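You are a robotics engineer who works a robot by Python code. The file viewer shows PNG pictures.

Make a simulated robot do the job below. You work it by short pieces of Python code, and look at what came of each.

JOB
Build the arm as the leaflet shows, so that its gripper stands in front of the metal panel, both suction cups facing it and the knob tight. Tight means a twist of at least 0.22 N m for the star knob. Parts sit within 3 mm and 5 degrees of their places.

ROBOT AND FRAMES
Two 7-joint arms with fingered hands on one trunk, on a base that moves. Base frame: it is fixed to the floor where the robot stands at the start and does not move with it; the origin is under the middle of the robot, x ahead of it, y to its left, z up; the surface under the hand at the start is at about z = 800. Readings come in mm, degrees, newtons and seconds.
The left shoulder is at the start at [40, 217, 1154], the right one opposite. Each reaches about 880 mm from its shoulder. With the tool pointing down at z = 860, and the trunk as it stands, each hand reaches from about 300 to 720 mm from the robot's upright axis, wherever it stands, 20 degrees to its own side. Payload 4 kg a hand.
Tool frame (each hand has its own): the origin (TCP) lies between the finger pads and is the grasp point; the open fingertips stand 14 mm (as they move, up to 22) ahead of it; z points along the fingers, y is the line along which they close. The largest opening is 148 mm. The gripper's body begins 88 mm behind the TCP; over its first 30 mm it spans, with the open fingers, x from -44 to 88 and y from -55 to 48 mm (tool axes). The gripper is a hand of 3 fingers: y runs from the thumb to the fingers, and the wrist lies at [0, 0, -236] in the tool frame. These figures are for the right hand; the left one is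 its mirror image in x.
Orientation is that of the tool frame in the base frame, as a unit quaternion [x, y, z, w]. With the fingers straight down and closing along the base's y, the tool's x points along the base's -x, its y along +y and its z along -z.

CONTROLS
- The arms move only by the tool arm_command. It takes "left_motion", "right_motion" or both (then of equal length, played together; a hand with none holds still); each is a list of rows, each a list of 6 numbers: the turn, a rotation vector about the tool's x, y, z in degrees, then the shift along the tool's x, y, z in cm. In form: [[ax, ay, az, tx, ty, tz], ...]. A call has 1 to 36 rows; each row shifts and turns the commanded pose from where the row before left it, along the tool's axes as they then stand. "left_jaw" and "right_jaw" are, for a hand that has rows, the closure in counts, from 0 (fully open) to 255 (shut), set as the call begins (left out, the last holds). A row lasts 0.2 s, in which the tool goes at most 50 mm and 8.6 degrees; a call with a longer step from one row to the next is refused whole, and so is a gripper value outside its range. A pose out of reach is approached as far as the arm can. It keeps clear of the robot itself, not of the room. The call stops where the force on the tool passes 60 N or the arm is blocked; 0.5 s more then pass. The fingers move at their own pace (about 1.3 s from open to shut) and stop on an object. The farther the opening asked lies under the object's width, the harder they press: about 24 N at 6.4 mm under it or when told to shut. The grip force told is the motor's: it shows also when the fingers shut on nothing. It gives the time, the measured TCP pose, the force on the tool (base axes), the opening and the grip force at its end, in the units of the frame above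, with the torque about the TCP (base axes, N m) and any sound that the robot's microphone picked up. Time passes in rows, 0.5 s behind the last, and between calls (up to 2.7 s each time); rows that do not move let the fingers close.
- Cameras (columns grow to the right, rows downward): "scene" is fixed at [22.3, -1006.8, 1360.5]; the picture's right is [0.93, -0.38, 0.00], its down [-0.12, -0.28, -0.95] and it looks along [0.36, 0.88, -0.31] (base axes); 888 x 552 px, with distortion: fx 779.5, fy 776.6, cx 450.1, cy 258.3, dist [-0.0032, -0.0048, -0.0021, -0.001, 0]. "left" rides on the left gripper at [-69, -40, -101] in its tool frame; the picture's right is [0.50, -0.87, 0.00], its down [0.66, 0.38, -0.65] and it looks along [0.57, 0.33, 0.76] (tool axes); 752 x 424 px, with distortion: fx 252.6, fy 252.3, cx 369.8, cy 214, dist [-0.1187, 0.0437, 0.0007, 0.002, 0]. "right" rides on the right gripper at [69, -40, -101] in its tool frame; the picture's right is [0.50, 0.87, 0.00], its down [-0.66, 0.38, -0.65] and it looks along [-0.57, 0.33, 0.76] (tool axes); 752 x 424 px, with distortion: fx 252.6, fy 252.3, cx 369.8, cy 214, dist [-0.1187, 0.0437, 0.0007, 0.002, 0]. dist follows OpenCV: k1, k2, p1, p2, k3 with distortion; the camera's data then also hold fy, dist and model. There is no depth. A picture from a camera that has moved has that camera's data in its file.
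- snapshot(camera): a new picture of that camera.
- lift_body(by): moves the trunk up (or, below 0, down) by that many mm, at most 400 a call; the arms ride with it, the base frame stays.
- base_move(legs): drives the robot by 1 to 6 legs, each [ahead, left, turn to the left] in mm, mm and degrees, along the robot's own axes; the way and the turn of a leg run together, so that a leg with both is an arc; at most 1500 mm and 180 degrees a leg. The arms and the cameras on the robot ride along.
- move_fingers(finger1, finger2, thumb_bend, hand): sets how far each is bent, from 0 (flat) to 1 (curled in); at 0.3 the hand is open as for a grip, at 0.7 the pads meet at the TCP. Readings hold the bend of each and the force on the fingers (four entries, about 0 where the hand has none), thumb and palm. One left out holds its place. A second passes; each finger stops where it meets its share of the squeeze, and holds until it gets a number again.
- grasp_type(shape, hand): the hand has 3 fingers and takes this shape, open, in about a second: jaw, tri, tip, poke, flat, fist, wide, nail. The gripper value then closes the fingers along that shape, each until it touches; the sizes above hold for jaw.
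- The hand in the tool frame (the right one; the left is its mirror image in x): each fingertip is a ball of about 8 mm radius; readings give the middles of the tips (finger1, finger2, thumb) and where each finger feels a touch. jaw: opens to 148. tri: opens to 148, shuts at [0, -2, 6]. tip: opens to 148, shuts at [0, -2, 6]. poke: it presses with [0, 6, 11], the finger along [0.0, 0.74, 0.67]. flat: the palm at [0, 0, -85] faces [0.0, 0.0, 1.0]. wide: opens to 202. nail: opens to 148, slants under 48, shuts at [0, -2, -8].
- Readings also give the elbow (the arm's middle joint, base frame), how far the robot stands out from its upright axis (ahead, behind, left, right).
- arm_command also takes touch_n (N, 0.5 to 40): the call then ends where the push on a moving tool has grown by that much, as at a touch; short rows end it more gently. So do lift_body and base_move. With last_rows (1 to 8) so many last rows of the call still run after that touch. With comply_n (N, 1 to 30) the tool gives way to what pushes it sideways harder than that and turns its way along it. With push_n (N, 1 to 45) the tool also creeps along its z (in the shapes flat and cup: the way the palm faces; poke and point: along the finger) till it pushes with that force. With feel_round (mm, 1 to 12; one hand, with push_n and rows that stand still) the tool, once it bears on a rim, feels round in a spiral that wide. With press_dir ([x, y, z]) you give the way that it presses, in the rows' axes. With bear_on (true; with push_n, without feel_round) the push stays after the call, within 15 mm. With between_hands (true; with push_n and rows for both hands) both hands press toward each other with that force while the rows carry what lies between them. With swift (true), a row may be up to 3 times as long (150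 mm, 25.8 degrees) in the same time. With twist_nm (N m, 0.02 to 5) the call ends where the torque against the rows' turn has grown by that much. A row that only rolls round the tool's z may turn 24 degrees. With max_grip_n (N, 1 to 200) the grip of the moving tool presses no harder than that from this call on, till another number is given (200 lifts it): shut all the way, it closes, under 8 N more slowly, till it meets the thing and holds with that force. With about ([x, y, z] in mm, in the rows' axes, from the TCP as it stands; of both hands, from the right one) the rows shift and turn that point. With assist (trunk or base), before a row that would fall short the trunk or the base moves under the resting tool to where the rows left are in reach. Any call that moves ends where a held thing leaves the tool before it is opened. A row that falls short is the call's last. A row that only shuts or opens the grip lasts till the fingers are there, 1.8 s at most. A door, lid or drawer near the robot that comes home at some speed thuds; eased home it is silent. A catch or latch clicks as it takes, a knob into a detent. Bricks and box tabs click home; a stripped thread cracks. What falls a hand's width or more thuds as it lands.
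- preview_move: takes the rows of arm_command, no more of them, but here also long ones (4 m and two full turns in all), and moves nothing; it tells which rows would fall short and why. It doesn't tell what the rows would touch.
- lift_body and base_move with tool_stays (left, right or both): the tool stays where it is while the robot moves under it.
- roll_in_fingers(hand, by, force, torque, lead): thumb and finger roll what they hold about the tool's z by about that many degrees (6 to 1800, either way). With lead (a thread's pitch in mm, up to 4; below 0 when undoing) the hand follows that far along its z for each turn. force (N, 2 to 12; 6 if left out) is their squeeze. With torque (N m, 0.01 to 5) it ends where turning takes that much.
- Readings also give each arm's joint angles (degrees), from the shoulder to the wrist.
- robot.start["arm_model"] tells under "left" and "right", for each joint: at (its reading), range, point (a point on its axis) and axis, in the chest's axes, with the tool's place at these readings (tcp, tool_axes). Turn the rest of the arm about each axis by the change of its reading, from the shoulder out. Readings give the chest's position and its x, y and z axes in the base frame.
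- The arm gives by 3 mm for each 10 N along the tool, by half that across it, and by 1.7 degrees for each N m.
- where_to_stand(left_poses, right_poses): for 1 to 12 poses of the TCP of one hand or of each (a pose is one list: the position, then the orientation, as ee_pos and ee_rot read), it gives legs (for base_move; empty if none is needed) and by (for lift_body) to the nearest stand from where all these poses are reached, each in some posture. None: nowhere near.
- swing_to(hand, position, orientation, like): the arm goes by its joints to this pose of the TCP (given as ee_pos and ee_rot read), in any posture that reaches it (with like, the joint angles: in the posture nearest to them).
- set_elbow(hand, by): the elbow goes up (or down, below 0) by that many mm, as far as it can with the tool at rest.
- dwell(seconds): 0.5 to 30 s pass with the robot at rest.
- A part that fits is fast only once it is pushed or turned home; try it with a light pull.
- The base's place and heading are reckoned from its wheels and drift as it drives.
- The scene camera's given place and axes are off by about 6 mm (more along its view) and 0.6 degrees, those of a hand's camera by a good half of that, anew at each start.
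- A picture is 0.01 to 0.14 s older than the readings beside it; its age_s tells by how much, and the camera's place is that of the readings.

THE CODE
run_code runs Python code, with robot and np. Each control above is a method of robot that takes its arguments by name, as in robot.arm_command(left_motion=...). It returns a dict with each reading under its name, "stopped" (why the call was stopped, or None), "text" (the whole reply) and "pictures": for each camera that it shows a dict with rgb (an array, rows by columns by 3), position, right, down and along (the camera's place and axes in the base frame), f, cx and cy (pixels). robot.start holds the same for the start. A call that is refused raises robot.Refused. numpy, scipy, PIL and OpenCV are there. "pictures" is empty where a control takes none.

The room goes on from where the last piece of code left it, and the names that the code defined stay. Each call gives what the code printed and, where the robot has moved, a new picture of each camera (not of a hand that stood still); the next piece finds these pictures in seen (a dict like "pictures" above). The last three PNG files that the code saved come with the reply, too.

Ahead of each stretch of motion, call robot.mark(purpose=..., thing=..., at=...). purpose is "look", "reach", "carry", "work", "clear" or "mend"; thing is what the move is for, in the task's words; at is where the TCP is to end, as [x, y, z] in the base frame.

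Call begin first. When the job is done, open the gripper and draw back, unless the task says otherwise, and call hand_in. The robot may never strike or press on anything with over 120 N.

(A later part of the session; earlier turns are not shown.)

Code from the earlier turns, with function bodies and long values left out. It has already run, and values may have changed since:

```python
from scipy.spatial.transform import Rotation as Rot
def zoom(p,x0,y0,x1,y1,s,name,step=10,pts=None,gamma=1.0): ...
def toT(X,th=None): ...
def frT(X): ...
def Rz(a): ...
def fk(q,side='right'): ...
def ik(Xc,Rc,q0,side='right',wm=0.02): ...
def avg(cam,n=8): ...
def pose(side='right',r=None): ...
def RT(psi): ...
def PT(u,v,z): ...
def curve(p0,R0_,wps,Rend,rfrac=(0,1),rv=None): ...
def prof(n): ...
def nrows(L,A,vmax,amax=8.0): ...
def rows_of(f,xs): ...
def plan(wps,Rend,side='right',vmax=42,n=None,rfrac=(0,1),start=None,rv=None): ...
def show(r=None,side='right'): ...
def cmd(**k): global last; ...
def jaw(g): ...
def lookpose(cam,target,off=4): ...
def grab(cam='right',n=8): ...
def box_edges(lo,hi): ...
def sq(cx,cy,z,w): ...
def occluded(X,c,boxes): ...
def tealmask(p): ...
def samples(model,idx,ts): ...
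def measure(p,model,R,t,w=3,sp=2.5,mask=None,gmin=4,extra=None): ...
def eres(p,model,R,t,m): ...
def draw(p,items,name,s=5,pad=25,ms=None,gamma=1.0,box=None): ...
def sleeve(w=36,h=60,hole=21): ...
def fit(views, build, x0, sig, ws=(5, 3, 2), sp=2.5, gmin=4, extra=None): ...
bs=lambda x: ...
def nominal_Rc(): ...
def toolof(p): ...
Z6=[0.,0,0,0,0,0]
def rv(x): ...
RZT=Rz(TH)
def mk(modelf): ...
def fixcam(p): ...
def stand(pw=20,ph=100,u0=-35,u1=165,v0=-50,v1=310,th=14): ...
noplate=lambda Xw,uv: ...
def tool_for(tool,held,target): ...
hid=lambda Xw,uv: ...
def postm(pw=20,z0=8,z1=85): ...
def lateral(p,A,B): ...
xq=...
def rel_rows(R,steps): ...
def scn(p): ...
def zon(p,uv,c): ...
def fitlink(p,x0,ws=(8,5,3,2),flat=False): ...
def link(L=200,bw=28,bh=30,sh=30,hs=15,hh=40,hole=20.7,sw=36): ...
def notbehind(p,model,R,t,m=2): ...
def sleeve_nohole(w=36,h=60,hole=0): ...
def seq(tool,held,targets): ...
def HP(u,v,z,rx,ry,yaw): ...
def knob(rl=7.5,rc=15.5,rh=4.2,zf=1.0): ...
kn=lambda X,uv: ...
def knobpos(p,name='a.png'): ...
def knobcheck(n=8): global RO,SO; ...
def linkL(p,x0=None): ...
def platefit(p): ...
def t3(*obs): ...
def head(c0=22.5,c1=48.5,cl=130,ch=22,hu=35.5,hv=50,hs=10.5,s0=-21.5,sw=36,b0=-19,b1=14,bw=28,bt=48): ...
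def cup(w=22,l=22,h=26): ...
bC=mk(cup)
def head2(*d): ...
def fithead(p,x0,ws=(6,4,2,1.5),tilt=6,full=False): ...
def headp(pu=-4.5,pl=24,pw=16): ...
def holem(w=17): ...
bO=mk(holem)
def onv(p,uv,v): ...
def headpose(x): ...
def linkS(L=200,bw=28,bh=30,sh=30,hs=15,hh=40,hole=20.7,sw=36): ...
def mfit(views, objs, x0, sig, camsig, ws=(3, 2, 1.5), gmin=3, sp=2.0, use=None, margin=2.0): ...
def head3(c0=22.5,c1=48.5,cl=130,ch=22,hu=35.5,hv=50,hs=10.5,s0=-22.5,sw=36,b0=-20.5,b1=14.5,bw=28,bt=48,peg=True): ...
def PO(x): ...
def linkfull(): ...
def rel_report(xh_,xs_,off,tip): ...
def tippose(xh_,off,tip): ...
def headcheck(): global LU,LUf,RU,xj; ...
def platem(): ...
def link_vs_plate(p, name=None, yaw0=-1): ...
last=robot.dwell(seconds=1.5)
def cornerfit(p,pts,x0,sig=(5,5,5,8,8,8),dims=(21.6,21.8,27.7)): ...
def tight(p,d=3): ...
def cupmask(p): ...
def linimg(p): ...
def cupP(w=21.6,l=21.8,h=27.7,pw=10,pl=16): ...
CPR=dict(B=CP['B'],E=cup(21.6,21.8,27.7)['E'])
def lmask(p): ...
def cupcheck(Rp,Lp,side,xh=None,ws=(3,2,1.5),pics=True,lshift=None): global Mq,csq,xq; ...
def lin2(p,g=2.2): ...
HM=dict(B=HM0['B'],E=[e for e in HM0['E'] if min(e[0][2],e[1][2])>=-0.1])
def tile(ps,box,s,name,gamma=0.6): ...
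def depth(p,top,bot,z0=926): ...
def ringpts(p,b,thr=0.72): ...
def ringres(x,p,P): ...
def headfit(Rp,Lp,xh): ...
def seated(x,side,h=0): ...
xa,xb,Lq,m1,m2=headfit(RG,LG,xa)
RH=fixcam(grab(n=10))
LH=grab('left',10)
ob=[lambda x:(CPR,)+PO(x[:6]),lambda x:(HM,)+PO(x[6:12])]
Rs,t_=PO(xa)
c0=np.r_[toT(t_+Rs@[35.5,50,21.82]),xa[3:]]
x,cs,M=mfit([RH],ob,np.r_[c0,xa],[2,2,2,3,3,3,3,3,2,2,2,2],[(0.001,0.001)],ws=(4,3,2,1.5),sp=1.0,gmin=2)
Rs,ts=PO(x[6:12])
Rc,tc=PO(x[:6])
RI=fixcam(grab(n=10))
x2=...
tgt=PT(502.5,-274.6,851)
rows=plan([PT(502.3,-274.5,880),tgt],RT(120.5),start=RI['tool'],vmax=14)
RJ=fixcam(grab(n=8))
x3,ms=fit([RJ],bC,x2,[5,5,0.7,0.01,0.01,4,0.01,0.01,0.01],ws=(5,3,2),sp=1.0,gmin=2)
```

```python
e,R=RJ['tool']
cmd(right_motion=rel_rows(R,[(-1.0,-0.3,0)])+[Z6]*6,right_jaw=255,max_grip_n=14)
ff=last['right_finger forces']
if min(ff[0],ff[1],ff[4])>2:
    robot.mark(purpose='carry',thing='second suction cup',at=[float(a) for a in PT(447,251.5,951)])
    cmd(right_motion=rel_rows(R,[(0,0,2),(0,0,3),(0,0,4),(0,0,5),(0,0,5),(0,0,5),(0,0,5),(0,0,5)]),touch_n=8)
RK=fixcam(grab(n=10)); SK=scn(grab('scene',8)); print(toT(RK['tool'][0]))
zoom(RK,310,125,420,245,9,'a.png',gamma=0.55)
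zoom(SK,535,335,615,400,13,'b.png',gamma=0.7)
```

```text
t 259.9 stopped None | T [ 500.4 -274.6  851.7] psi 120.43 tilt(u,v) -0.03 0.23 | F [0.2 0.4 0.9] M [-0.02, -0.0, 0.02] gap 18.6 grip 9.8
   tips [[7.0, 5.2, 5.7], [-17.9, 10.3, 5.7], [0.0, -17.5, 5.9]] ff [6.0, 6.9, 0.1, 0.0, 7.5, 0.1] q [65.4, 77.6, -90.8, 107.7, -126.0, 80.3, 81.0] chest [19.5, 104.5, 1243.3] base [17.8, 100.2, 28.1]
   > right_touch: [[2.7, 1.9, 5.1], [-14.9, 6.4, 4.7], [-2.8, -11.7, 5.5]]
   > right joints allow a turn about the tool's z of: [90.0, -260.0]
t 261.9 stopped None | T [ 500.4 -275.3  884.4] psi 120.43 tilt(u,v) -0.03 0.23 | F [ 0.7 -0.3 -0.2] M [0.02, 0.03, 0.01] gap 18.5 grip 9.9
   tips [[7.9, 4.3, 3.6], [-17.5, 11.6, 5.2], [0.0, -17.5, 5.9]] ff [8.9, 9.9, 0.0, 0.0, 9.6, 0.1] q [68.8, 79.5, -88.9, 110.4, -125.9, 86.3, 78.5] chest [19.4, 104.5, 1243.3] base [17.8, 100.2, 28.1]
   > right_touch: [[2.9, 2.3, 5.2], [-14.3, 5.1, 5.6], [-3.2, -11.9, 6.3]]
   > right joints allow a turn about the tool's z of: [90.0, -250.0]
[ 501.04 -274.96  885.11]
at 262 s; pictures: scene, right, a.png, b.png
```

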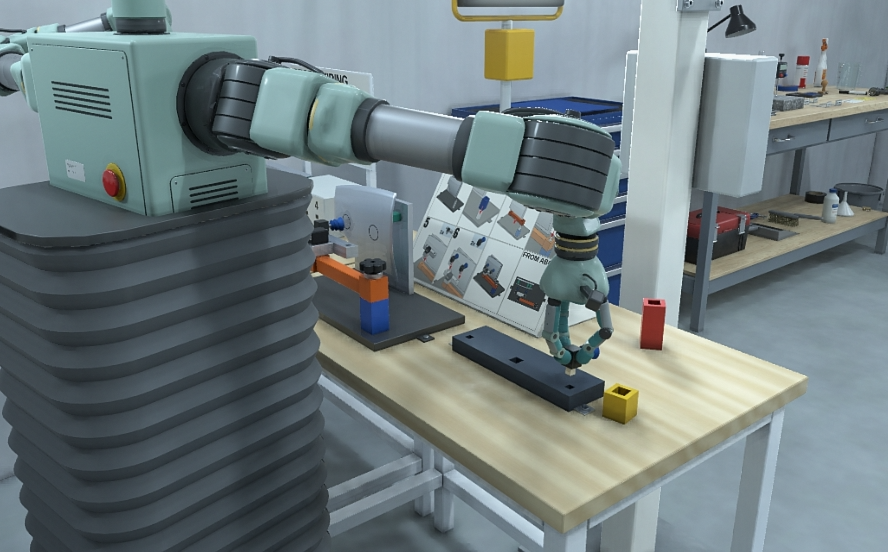

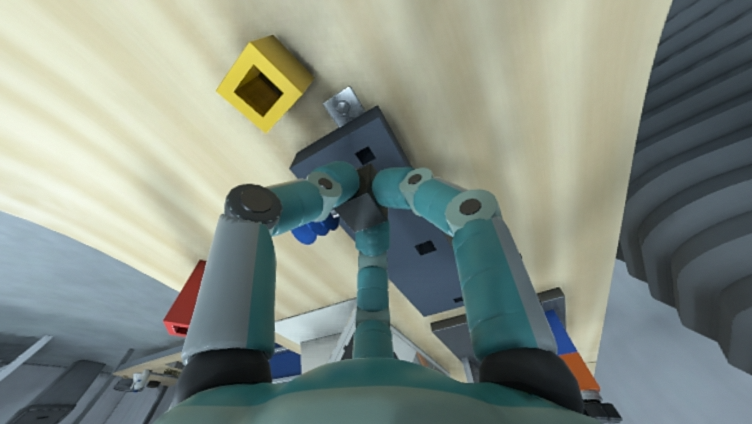

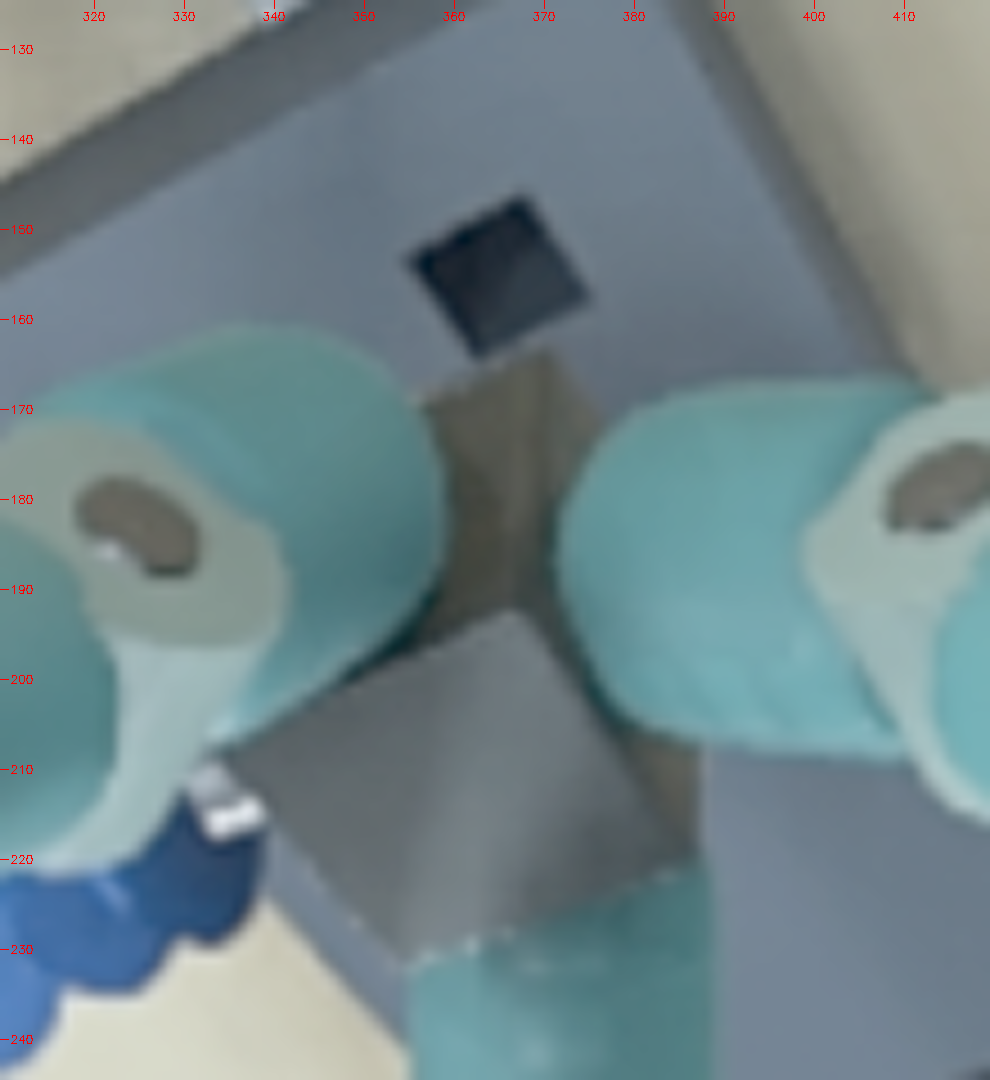

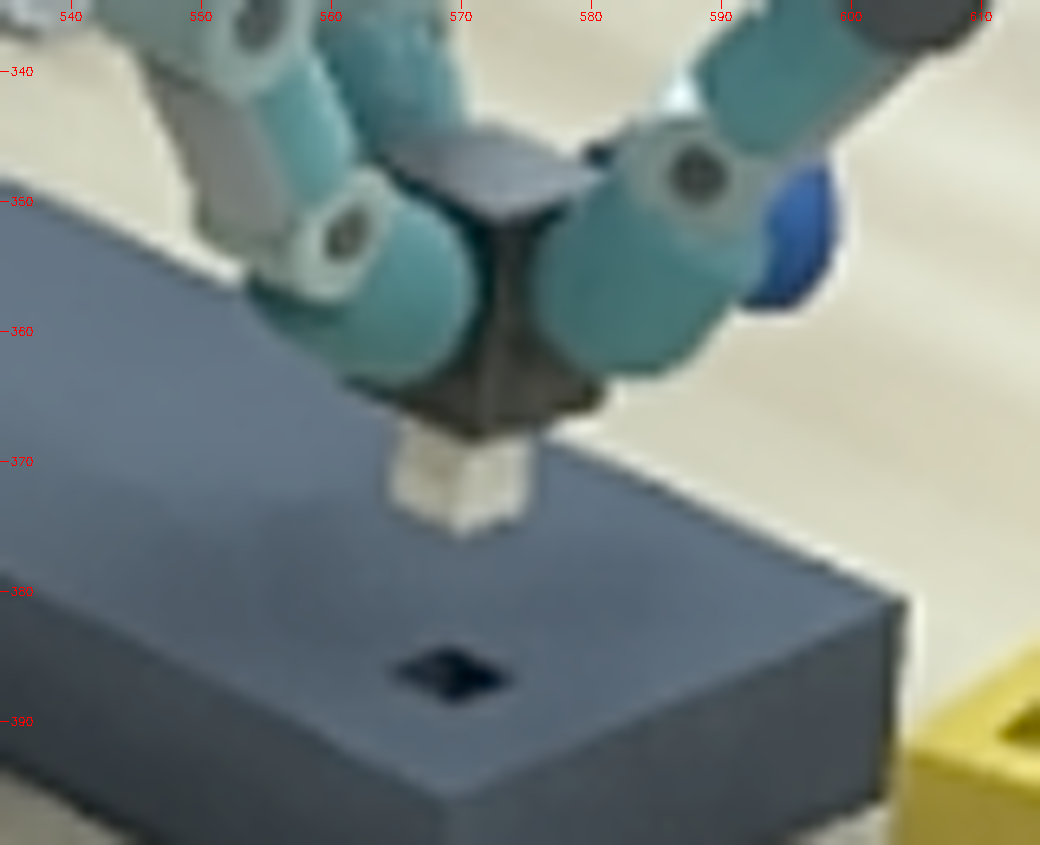

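```python
RK['mask']=cupmask(RK)
pts=[((-1,-1,0),(370.3,163.2)),((-1,-1,1),(366.7,192.0)),((1,-1,1),(333.8,207.7)),((1,1,1),(355.3,232.2)),((-1,1,1),(387.3,220))]
xk=cornerfit(RK,pts,[506,-274.5,860.7,0,0,0]); print(xk)
x1,ms=fit([RK],bC,np.r_[xk,21.6,21.8,27.7],[3,3,3,5,5,5,0.01,0.01,0.01],ws=(2,1.5),sp=1.0,gmin=2); print(x1)
draw(RK,[bC(x1)],'a.png',s=9,ms=ms,gamma=0.55,box=(310,125,420,245))
draw(SK,[(cupP(pw=9.8,pl=14),)+PO(x1[:6])],'b.png',s=13,gamma=0.7,box=(535,335,615,400))
xo,mo=fit([RK],bO,[506.5,-274.2,827,0,0,0,11.2],[4,4,0.5,0.01,0.01,3,1],ws=(4,3,2,1.5),sp=1.0,gmin=2); print('hole',xo)
tool0=RK['tool']; held0=PO(x1[:6])
cin=(tool0[1].T@held0[0], tool0[1].T@(held0[1]-tool0[0])); print('cup in tool',cin[1])
eT,RTg=tool_for(tool0,held0,HP(452.3,250.8,960,0.3,1.3,0.6)); print(toT(eT))
wps=[PT(497,-262,940),PT(470,-60,1000),PT(447,120,1012),PT(446,243,1008),eT]
rows=plan(wps,RTg,start=tool0,vmax=44,rfrac=(0.1,0.9)); print(len(rows))
print(robot.preview_move(right_motion=rows)['text'])
f,L,A=curve(tool0[0],tool0[1],wps,RTg)
print(np.round(toT(np.array([f(x)[0] for x in prof(len(rows))]))))
```

```text
res [ 0.23  0.38  0.19  0.3  -0.78  0.04 -0.06 -0.17  0.42 -0.57]
[ 507.77 -271.31  858.46    0.91    4.21    2.23]
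n [164] med err [0.32]
[ 507.06 -272.55  859.57    0.6     5.48    0.27   21.6    21.8    27.7 ]
a.png origin 310 125 scale 9
b.png origin 535 335 scale 13
n [57] med err [0.07]
hole [ 506.47 -274.14  827.     -0.     -0.      0.58   11.14]
cup in tool [-6.33 -1.04 25.55]
[444.45 248.48 985.04]
16
every row is in reach
right fingertips at the last pose, as now bent (base frame): [[346.0, 363.0, 980.0], [359.0, 386.0, 980.0], [368.0, 354.0, 979.0]]
[[ 501. -275.  885.]
 [ 500. -271.  902.]
 [ 497. -259.  933.]
 [ 492. -223.  952.]
 [ 486. -182.  964.]
 [ 481. -142.  976.]
 [ 476. -102.  986.]
 [ 470.  -61.  995.]
 [ 465.  -19. 1001.]
 [ 459.   23. 1005.]
 [ 454.   65. 1008.]
 [ 450.  107. 1010.]
 [ 447.  149. 1011.]
 [ 446.  191. 1010.]
 [ 446.  227. 1009.]
 [ 445.  246.  997.]
 [ 444.  248.  985.]]
at 262 s; pictures: scene, a.png, b.png
```

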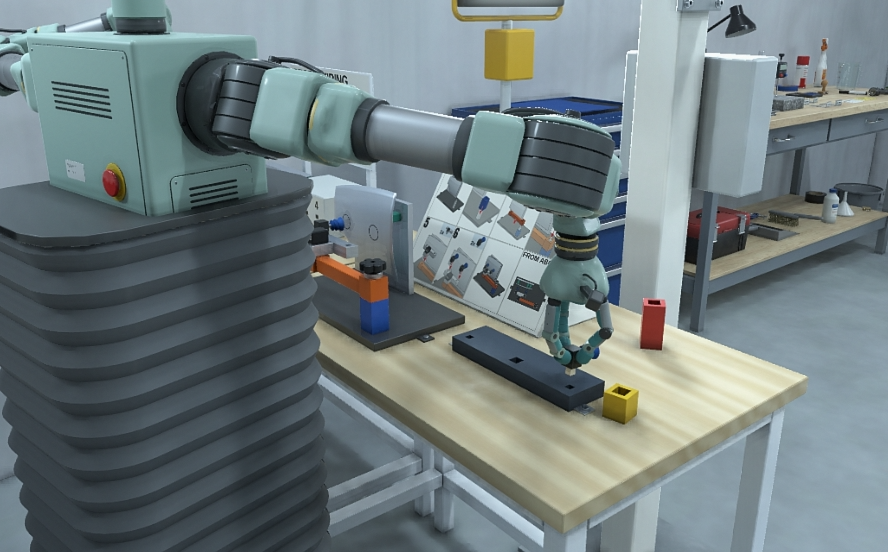

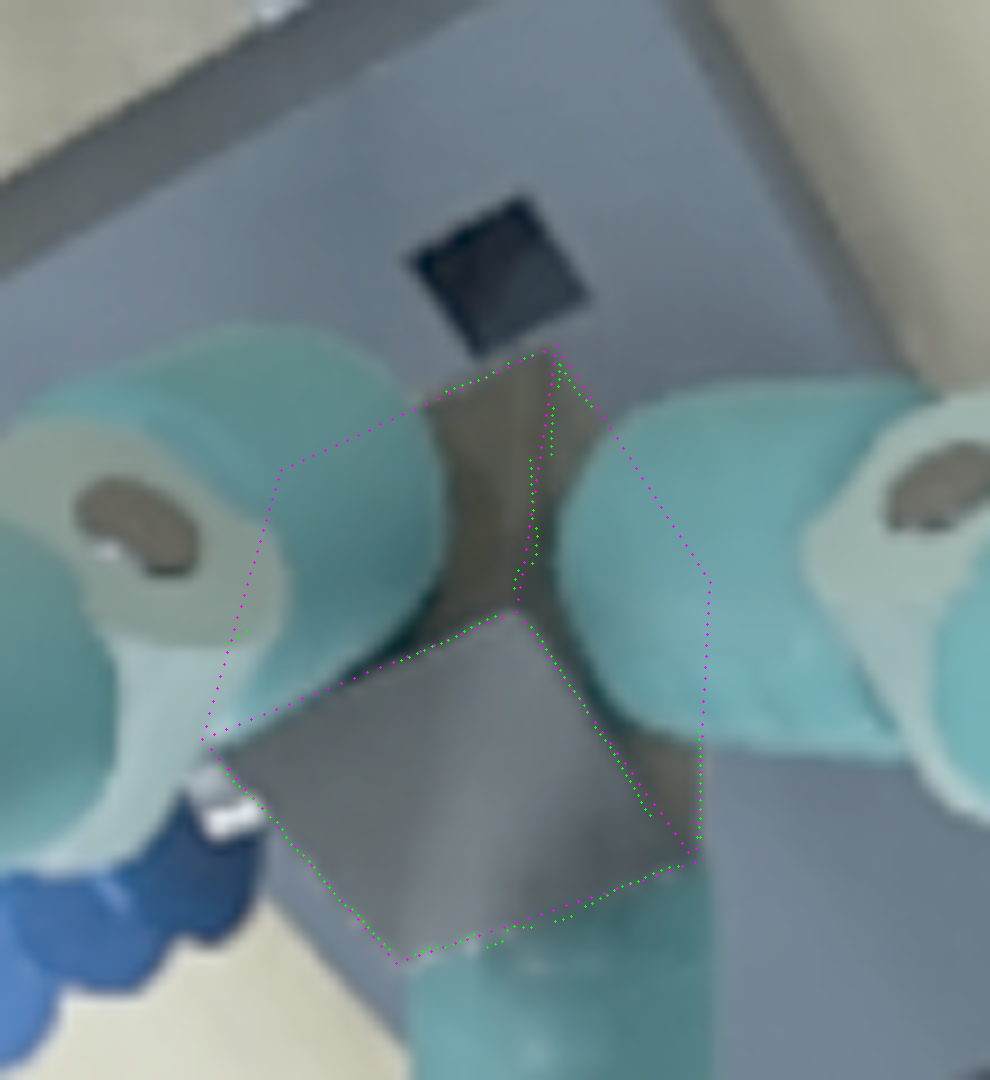

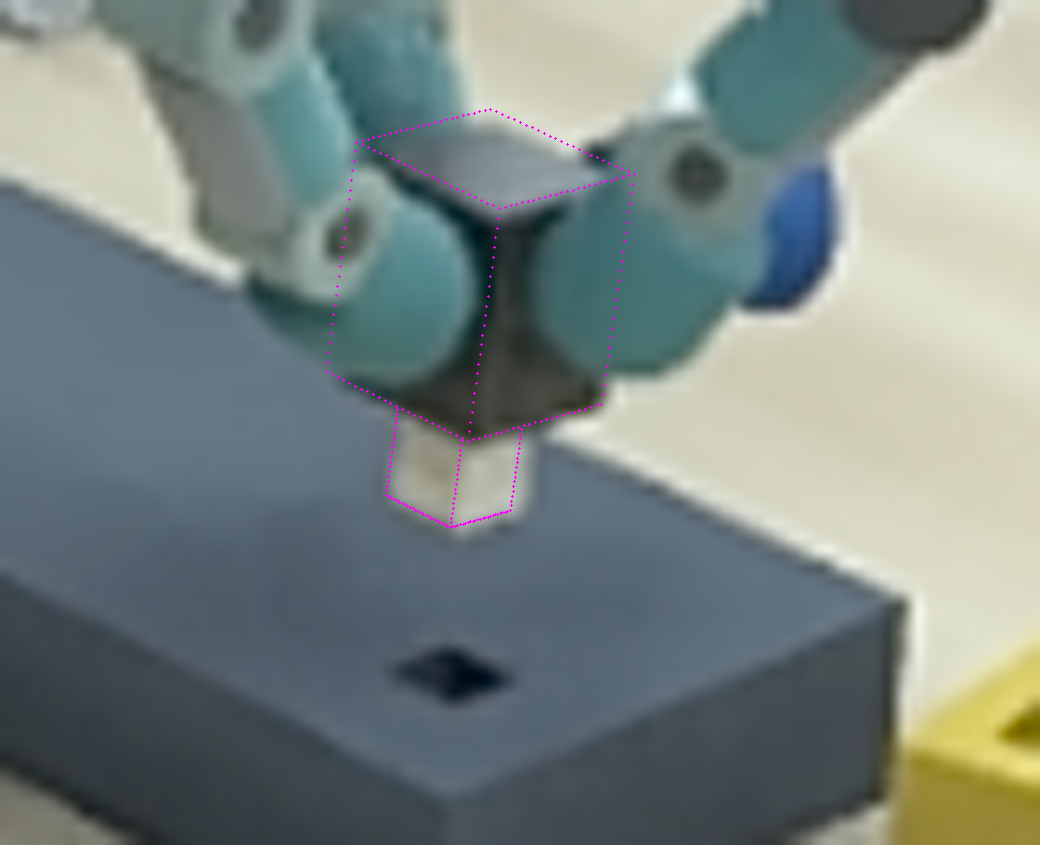

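```python
held0=PO([506.8,-273.0,860.3,0.7,4.6,1.0])
cin=(tool0[1].T@held0[0], tool0[1].T@(held0[1]-tool0[0]))
eT,RTg=tool_for(tool0,held0,HP(452.0,250.8,958,0.3,1.3,0.6))
wps=[PT(497,-262,940),PT(470,-60,1000),PT(447,120,1012),PT(446,243,1008),eT]
rows=plan(wps,RTg,start=tool0,n=17,rfrac=(0.1,0.9))
robot.mark(purpose='carry',thing='second suction cup',at=[float(a) for a in eT-[0,0,32]])
cmd(right_motion=rows)
RL=fixcam(grab(n=10)); LL=grab('left',10); SL=scn(grab('scene',10))
print(toT(RL['tool'][0]))
zoom(RL,270,90,470,260,6,'a.png',gamma=0.7,step=20)
zoom(LL,350,120,450,215,10,'b.png',gamma=0.8)
zoom(SL,315,195,395,275,13,'c.png',gamma=0.8)
```

```text
t 266.5 stopped None | T [444.5 250.  980.9] psi 120.28 tilt(u,v) 3.27 -0.30 | F [ 0.4 -0.7 -0.1] M [-0.01, 0.02, -0.03] gap 18.8 grip 9.8
   tips [[7.9, 5.0, 5.3], [-17.5, 11.6, 5.2], [0.2, -17.1, 5.5]] ff [5.0, 9.9, 0.0, 0.0, 9.2, 0.0] q [84.3, 3.1, -87.4, 99.5, -137.0, 115.7, 128.9] chest [19.5, 107.9, 1241.8] base [17.8, 100.2, 28.1]
   > right_touch: [[3.8, 2.1, 5.7], [-14.4, 6.1, 5.9], [-2.8, -11.5, 4.2]]
   > right joints allow a turn about the tool's z of: [60.0, -310.0]
[445.41 249.51 979.81]
at 266 s; pictures: scene, right, a.png, b.png, c.png
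```

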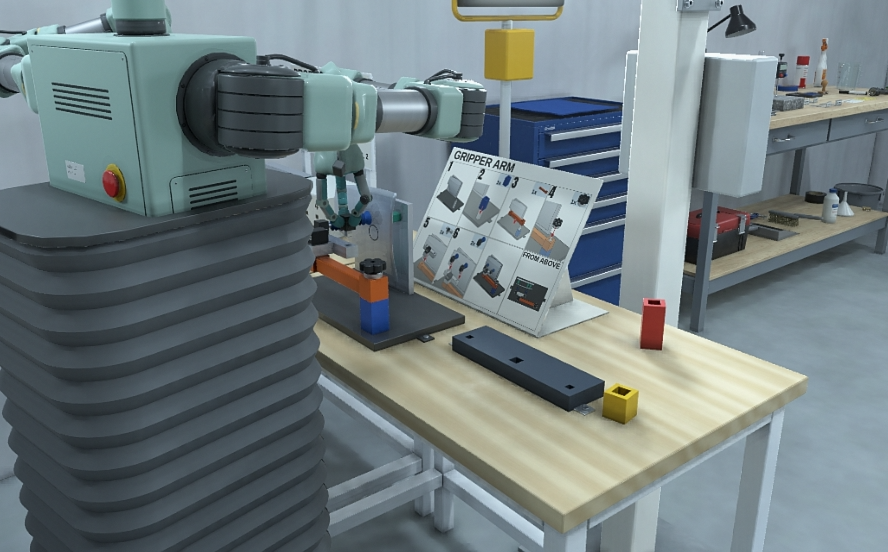

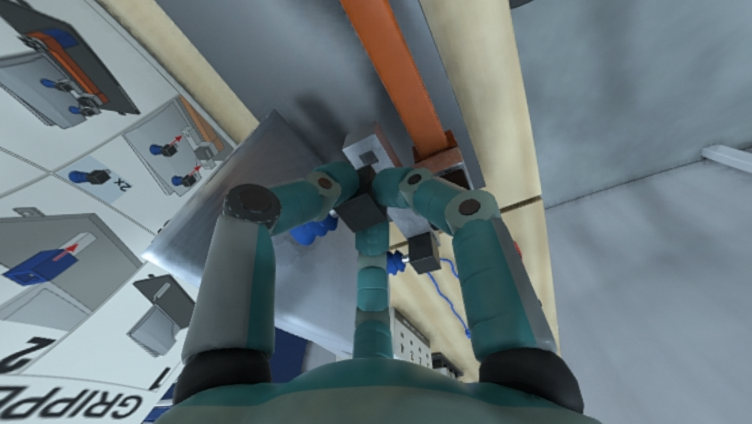

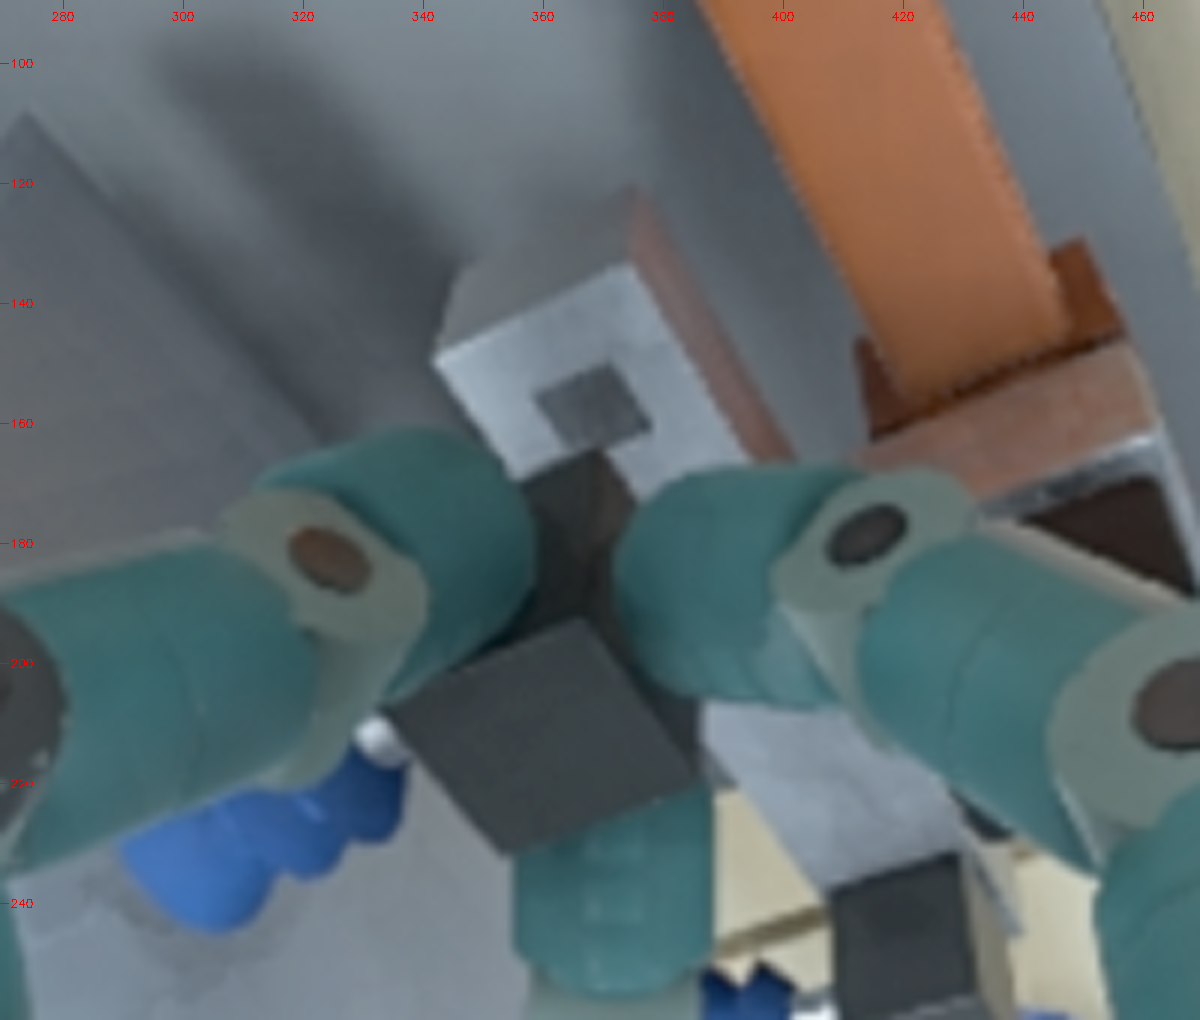

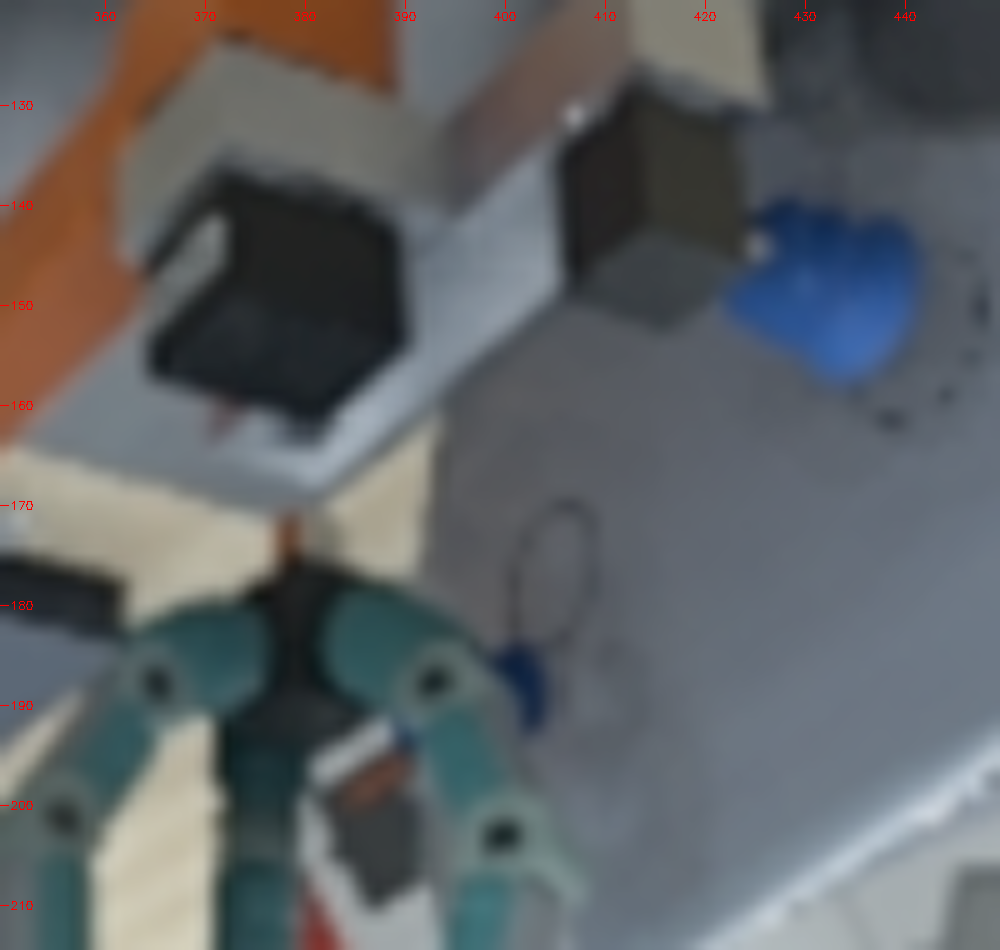

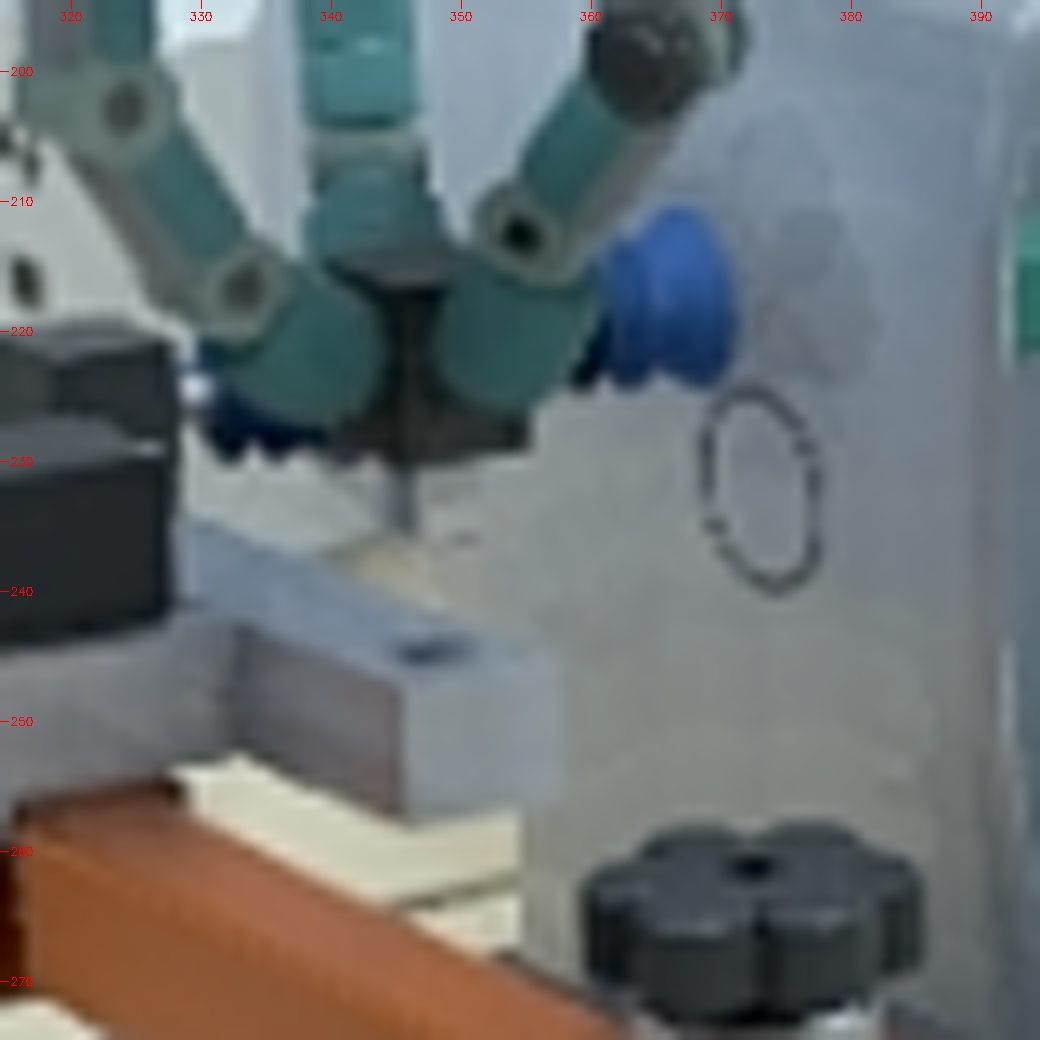

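```python
CPS=cupP(pw=9.8,pl=14)
def cupcheck2(Rp,Lp,Sp,xh,pics=True):
    global xq
    e,R=Rp['tool']; Rh=R@cin[0]; th=e+R@cin[1]
    D=RZT.T@Rh; yaw=np.degrees(np.arctan2(D[1,0],D[0,0])); w=np.degrees(Rot.from_matrix(D@Rz(yaw).T).as_rotvec())
    xc0=np.r_[toT(th),w[0],w[1],yaw]
    m=tight(Rp,5); m[205:,350:392]=False; m[:207,:332]=True; m[168:,395:]=True; m[236:,:]=True; Rp['mask']=m
    Sq=dict(Sp); Sq.pop('lin',None); Sq['mask']=lmask(Sp); Sq['mask'][:,:329]=True
    nb=notbehind(Rp,dict(B=[((-12,-12,-14),(12,12,30))]),Rh,th)
    xa,_=fit([Rp],lambda x:(HM,)+PO(x),xh,[4,4,0.7,0.4,0.4,1],ws=(5,3,2),sp=1.0,gmin=2,extra=nb)
    xb,_=fit([Sq],lambda x:(HM,)+PO(x),xa,[3,3,3,0.05,0.05,0.05],ws=(3,2,1.5),sp=0.8,gmin=2)
    Sq['position']=Sq['position']+PT(*xa[:3])-PT(*xb[:3])
    ob=[lambda x:(CPR,)+PO(x[:6]),lambda x:(HM,)+PO(x[6:12]),lambda x:(CPS,)+PO(x[:6])]
    x,cs,M=mfit([Rp,Sq],ob,np.r_[xc0,xa],[1.5,1.5,1.5,1.5,1.5,1.5,3,3,1,0.4,0.4,0.7],[(0.001,0.001),(2,0.001)],ws=(2.5,2,1.5),sp=0.8,gmin=2,use={(0,0),(0,1),(1,1),(1,2)})
    print('prior cup',xc0,'head alone',xa); print(x[:12].reshape(2,6),x[18:21])
    Rs,ts=PO(x[6:12]); sock=ts+Rs@[35.5,-50,21.82]; Rc,tc=PO(x[:6])
    print('socket',toT(sock),'root-socket',Rs.T@(tc-sock),'tip-socket',Rs.T@(tc+Rc@[0,0,-14]-sock),'rel rot',np.degrees(Rot.from_matrix(Rs.T@Rc).as_rotvec()))
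    Ra,ta=PO(xa); sa=ta+Ra@[35.5,-50,21.82]; print('by priors: root-socket',Ra.T@(th-sa),'tip',Ra.T@(th+Rh@[0,0,-14]-sa))
    if pics:
        draw(cs[0],[ob[0](x),ob[1](x)],'a.png',s=8,ms=[M[0,0],M[0,1]],gamma=0.7,box=(310,110,430,245))
        draw(cs[1],[ob[2](x),ob[1](x)],'b.png',s=18,ms=[M[1,2],M[1,1]],gamma=0.8,box=(322,205,372,262))
    xq=x
    return (Rc,tc),(Rs,sock)
held,sock=cupcheck2(RL,LL,SL,np.r_[416,300.8,905.3,-0.7,1.0,0.5])
```

```text
n [212] med err [0.12]
n [138] med err [0.16]
{(0, 0): (248, 0.18), (0, 1): (323, 0.12), (1, 1): (139, 0.16), (1, 2): (64, 0.2)}
prior cup [452.55 251.21 955.34   0.18   1.42   0.79] head alone [415.38 300.59 904.16  -0.93   1.07   0.29]
[[453.48 250.96 955.8    0.25   0.26  -0.12]
 [415.6  300.83 903.52  -1.17   1.38   0.16]] [ 0.06  0.22 -0.72]
socket [451.76 251.37 925.49] root-socket [ 0.98 -1.03 30.33] tip-socket [ 1.26 -0.68 16.34] rel rot [ 1.42 -1.12 -0.27]
by priors: root-socket [ 0.46 -0.39 29.24] tip [ 0.37 -0.11 15.24]
a.png origin 310 110 scale 8
b.png origin 322 205 scale 18
at 266 s; pictures: a.png, b.png
```

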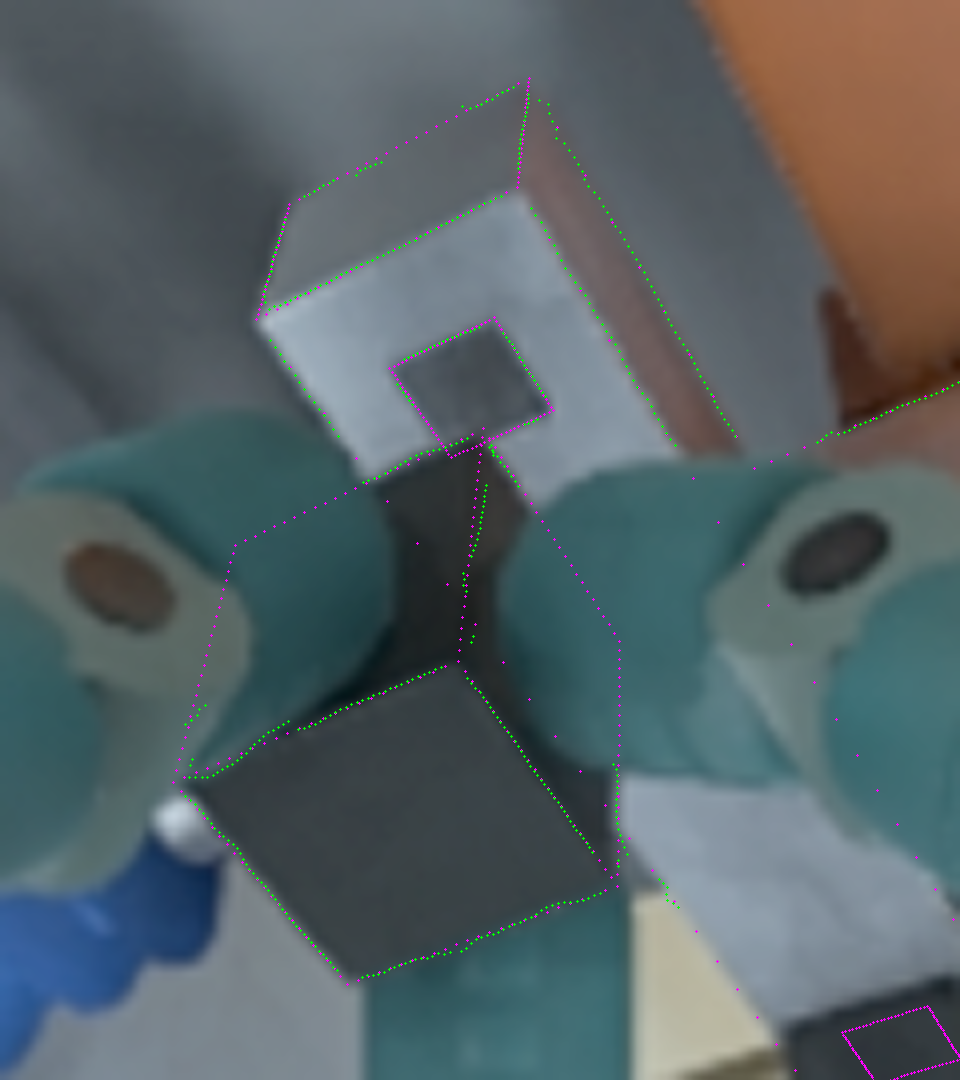

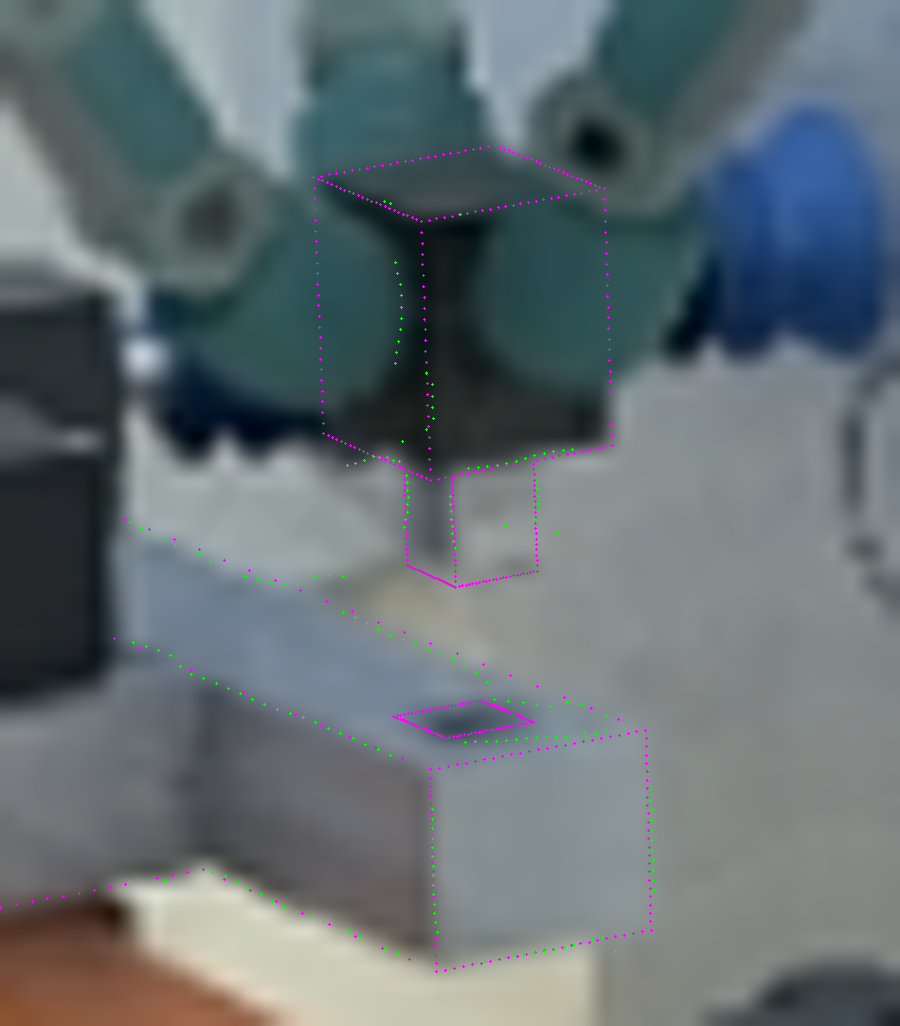

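```python
ts=sock[1]
Rh=PO([0,0,0,0.2,0.6,0.2])[0]; heldm=(Rh,ts+PT(1.4,-0.3,30.0))
Rg=PO([0,0,0,0.0,1.3,0.3])[0]
tg=[(Rg,ts+PT(0.5,0,25)),(Rg,ts+PT(0.3,0,21)),(Rg,ts+PT(0.3,0,18))]
rows=seq(RL['tool'],heldm,tg)
cmd(right_motion=rows,touch_n=3)
RM=fixcam(grab(n=10)); LM_=grab('left',10); SM=scn(grab('scene',10)); print(toT(RM['tool'][0]))
e,R=RL['tool']; cin=(R.T@heldm[0],R.T@(heldm[1]-e))
held,sock=cupcheck2(RM,LM_,SM,np.r_[415.6,300.8,903.8,-1.0,1.2,0.25])
```

```text
t 267.8 stopped None | T [443.5 250.8 971.2] psi 120.18 tilt(u,v) 2.87 -0.81 | F [ 0.1  0.2 -1.2] M [-0.02, 0.01, 0.0] gap 18.3 grip 10.1
   tips [[7.9, 5.0, 5.3], [-17.5, 11.6, 5.2], [0.2, -17.1, 5.5]] ff [4.7, 10.0, 0.0, 0.0, 9.9, 0.1] q [83.2, 2.7, -88.3, 98.5, -137.4, 114.9, 128.7] chest [19.5, 107.9, 1241.8] base [17.9, 100.2, 28.1]
   > right_touch: [[3.6, 1.7, 4.9], [-14.7, 6.2, 4.8], [-3.8, -12.2, 4.4]]
   > right joints allow a turn about the tool's z of: [60.0, -310.0]
[444.92 249.43 969.01]
n [201] med err [0.13]
n [133] med err [0.19]
{(0, 0): (248, 0.18), (0, 1): (260, 0.13), (1, 1): (125, 0.14), (1, 2): (66, 0.24)}
prior cup [452.5  250.85 944.63  -0.13   1.     0.23] head alone [415.18 300.25 904.35  -0.7    1.5   -0.02]
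[[452.63 251.05 944.7    0.34   1.33  -0.36]
 [415.24 300.3  904.13  -0.88   1.67  -0.08]] [-0.27 -0.46 -0.08]
socket [451.3  250.58 925.68] root-socket [ 0.77  0.18 19.06] tip-socket [0.86 0.48 5.06] rel rot [ 1.22 -0.34 -0.26]
by priors: root-socket [ 0.77  0.13 18.82] tip [0.9  0.27 4.82]
a.png origin 310 110 scale 8
b.png origin 322 205 scale 18
at 268 s; pictures: scene, right, a.png, b.png
```

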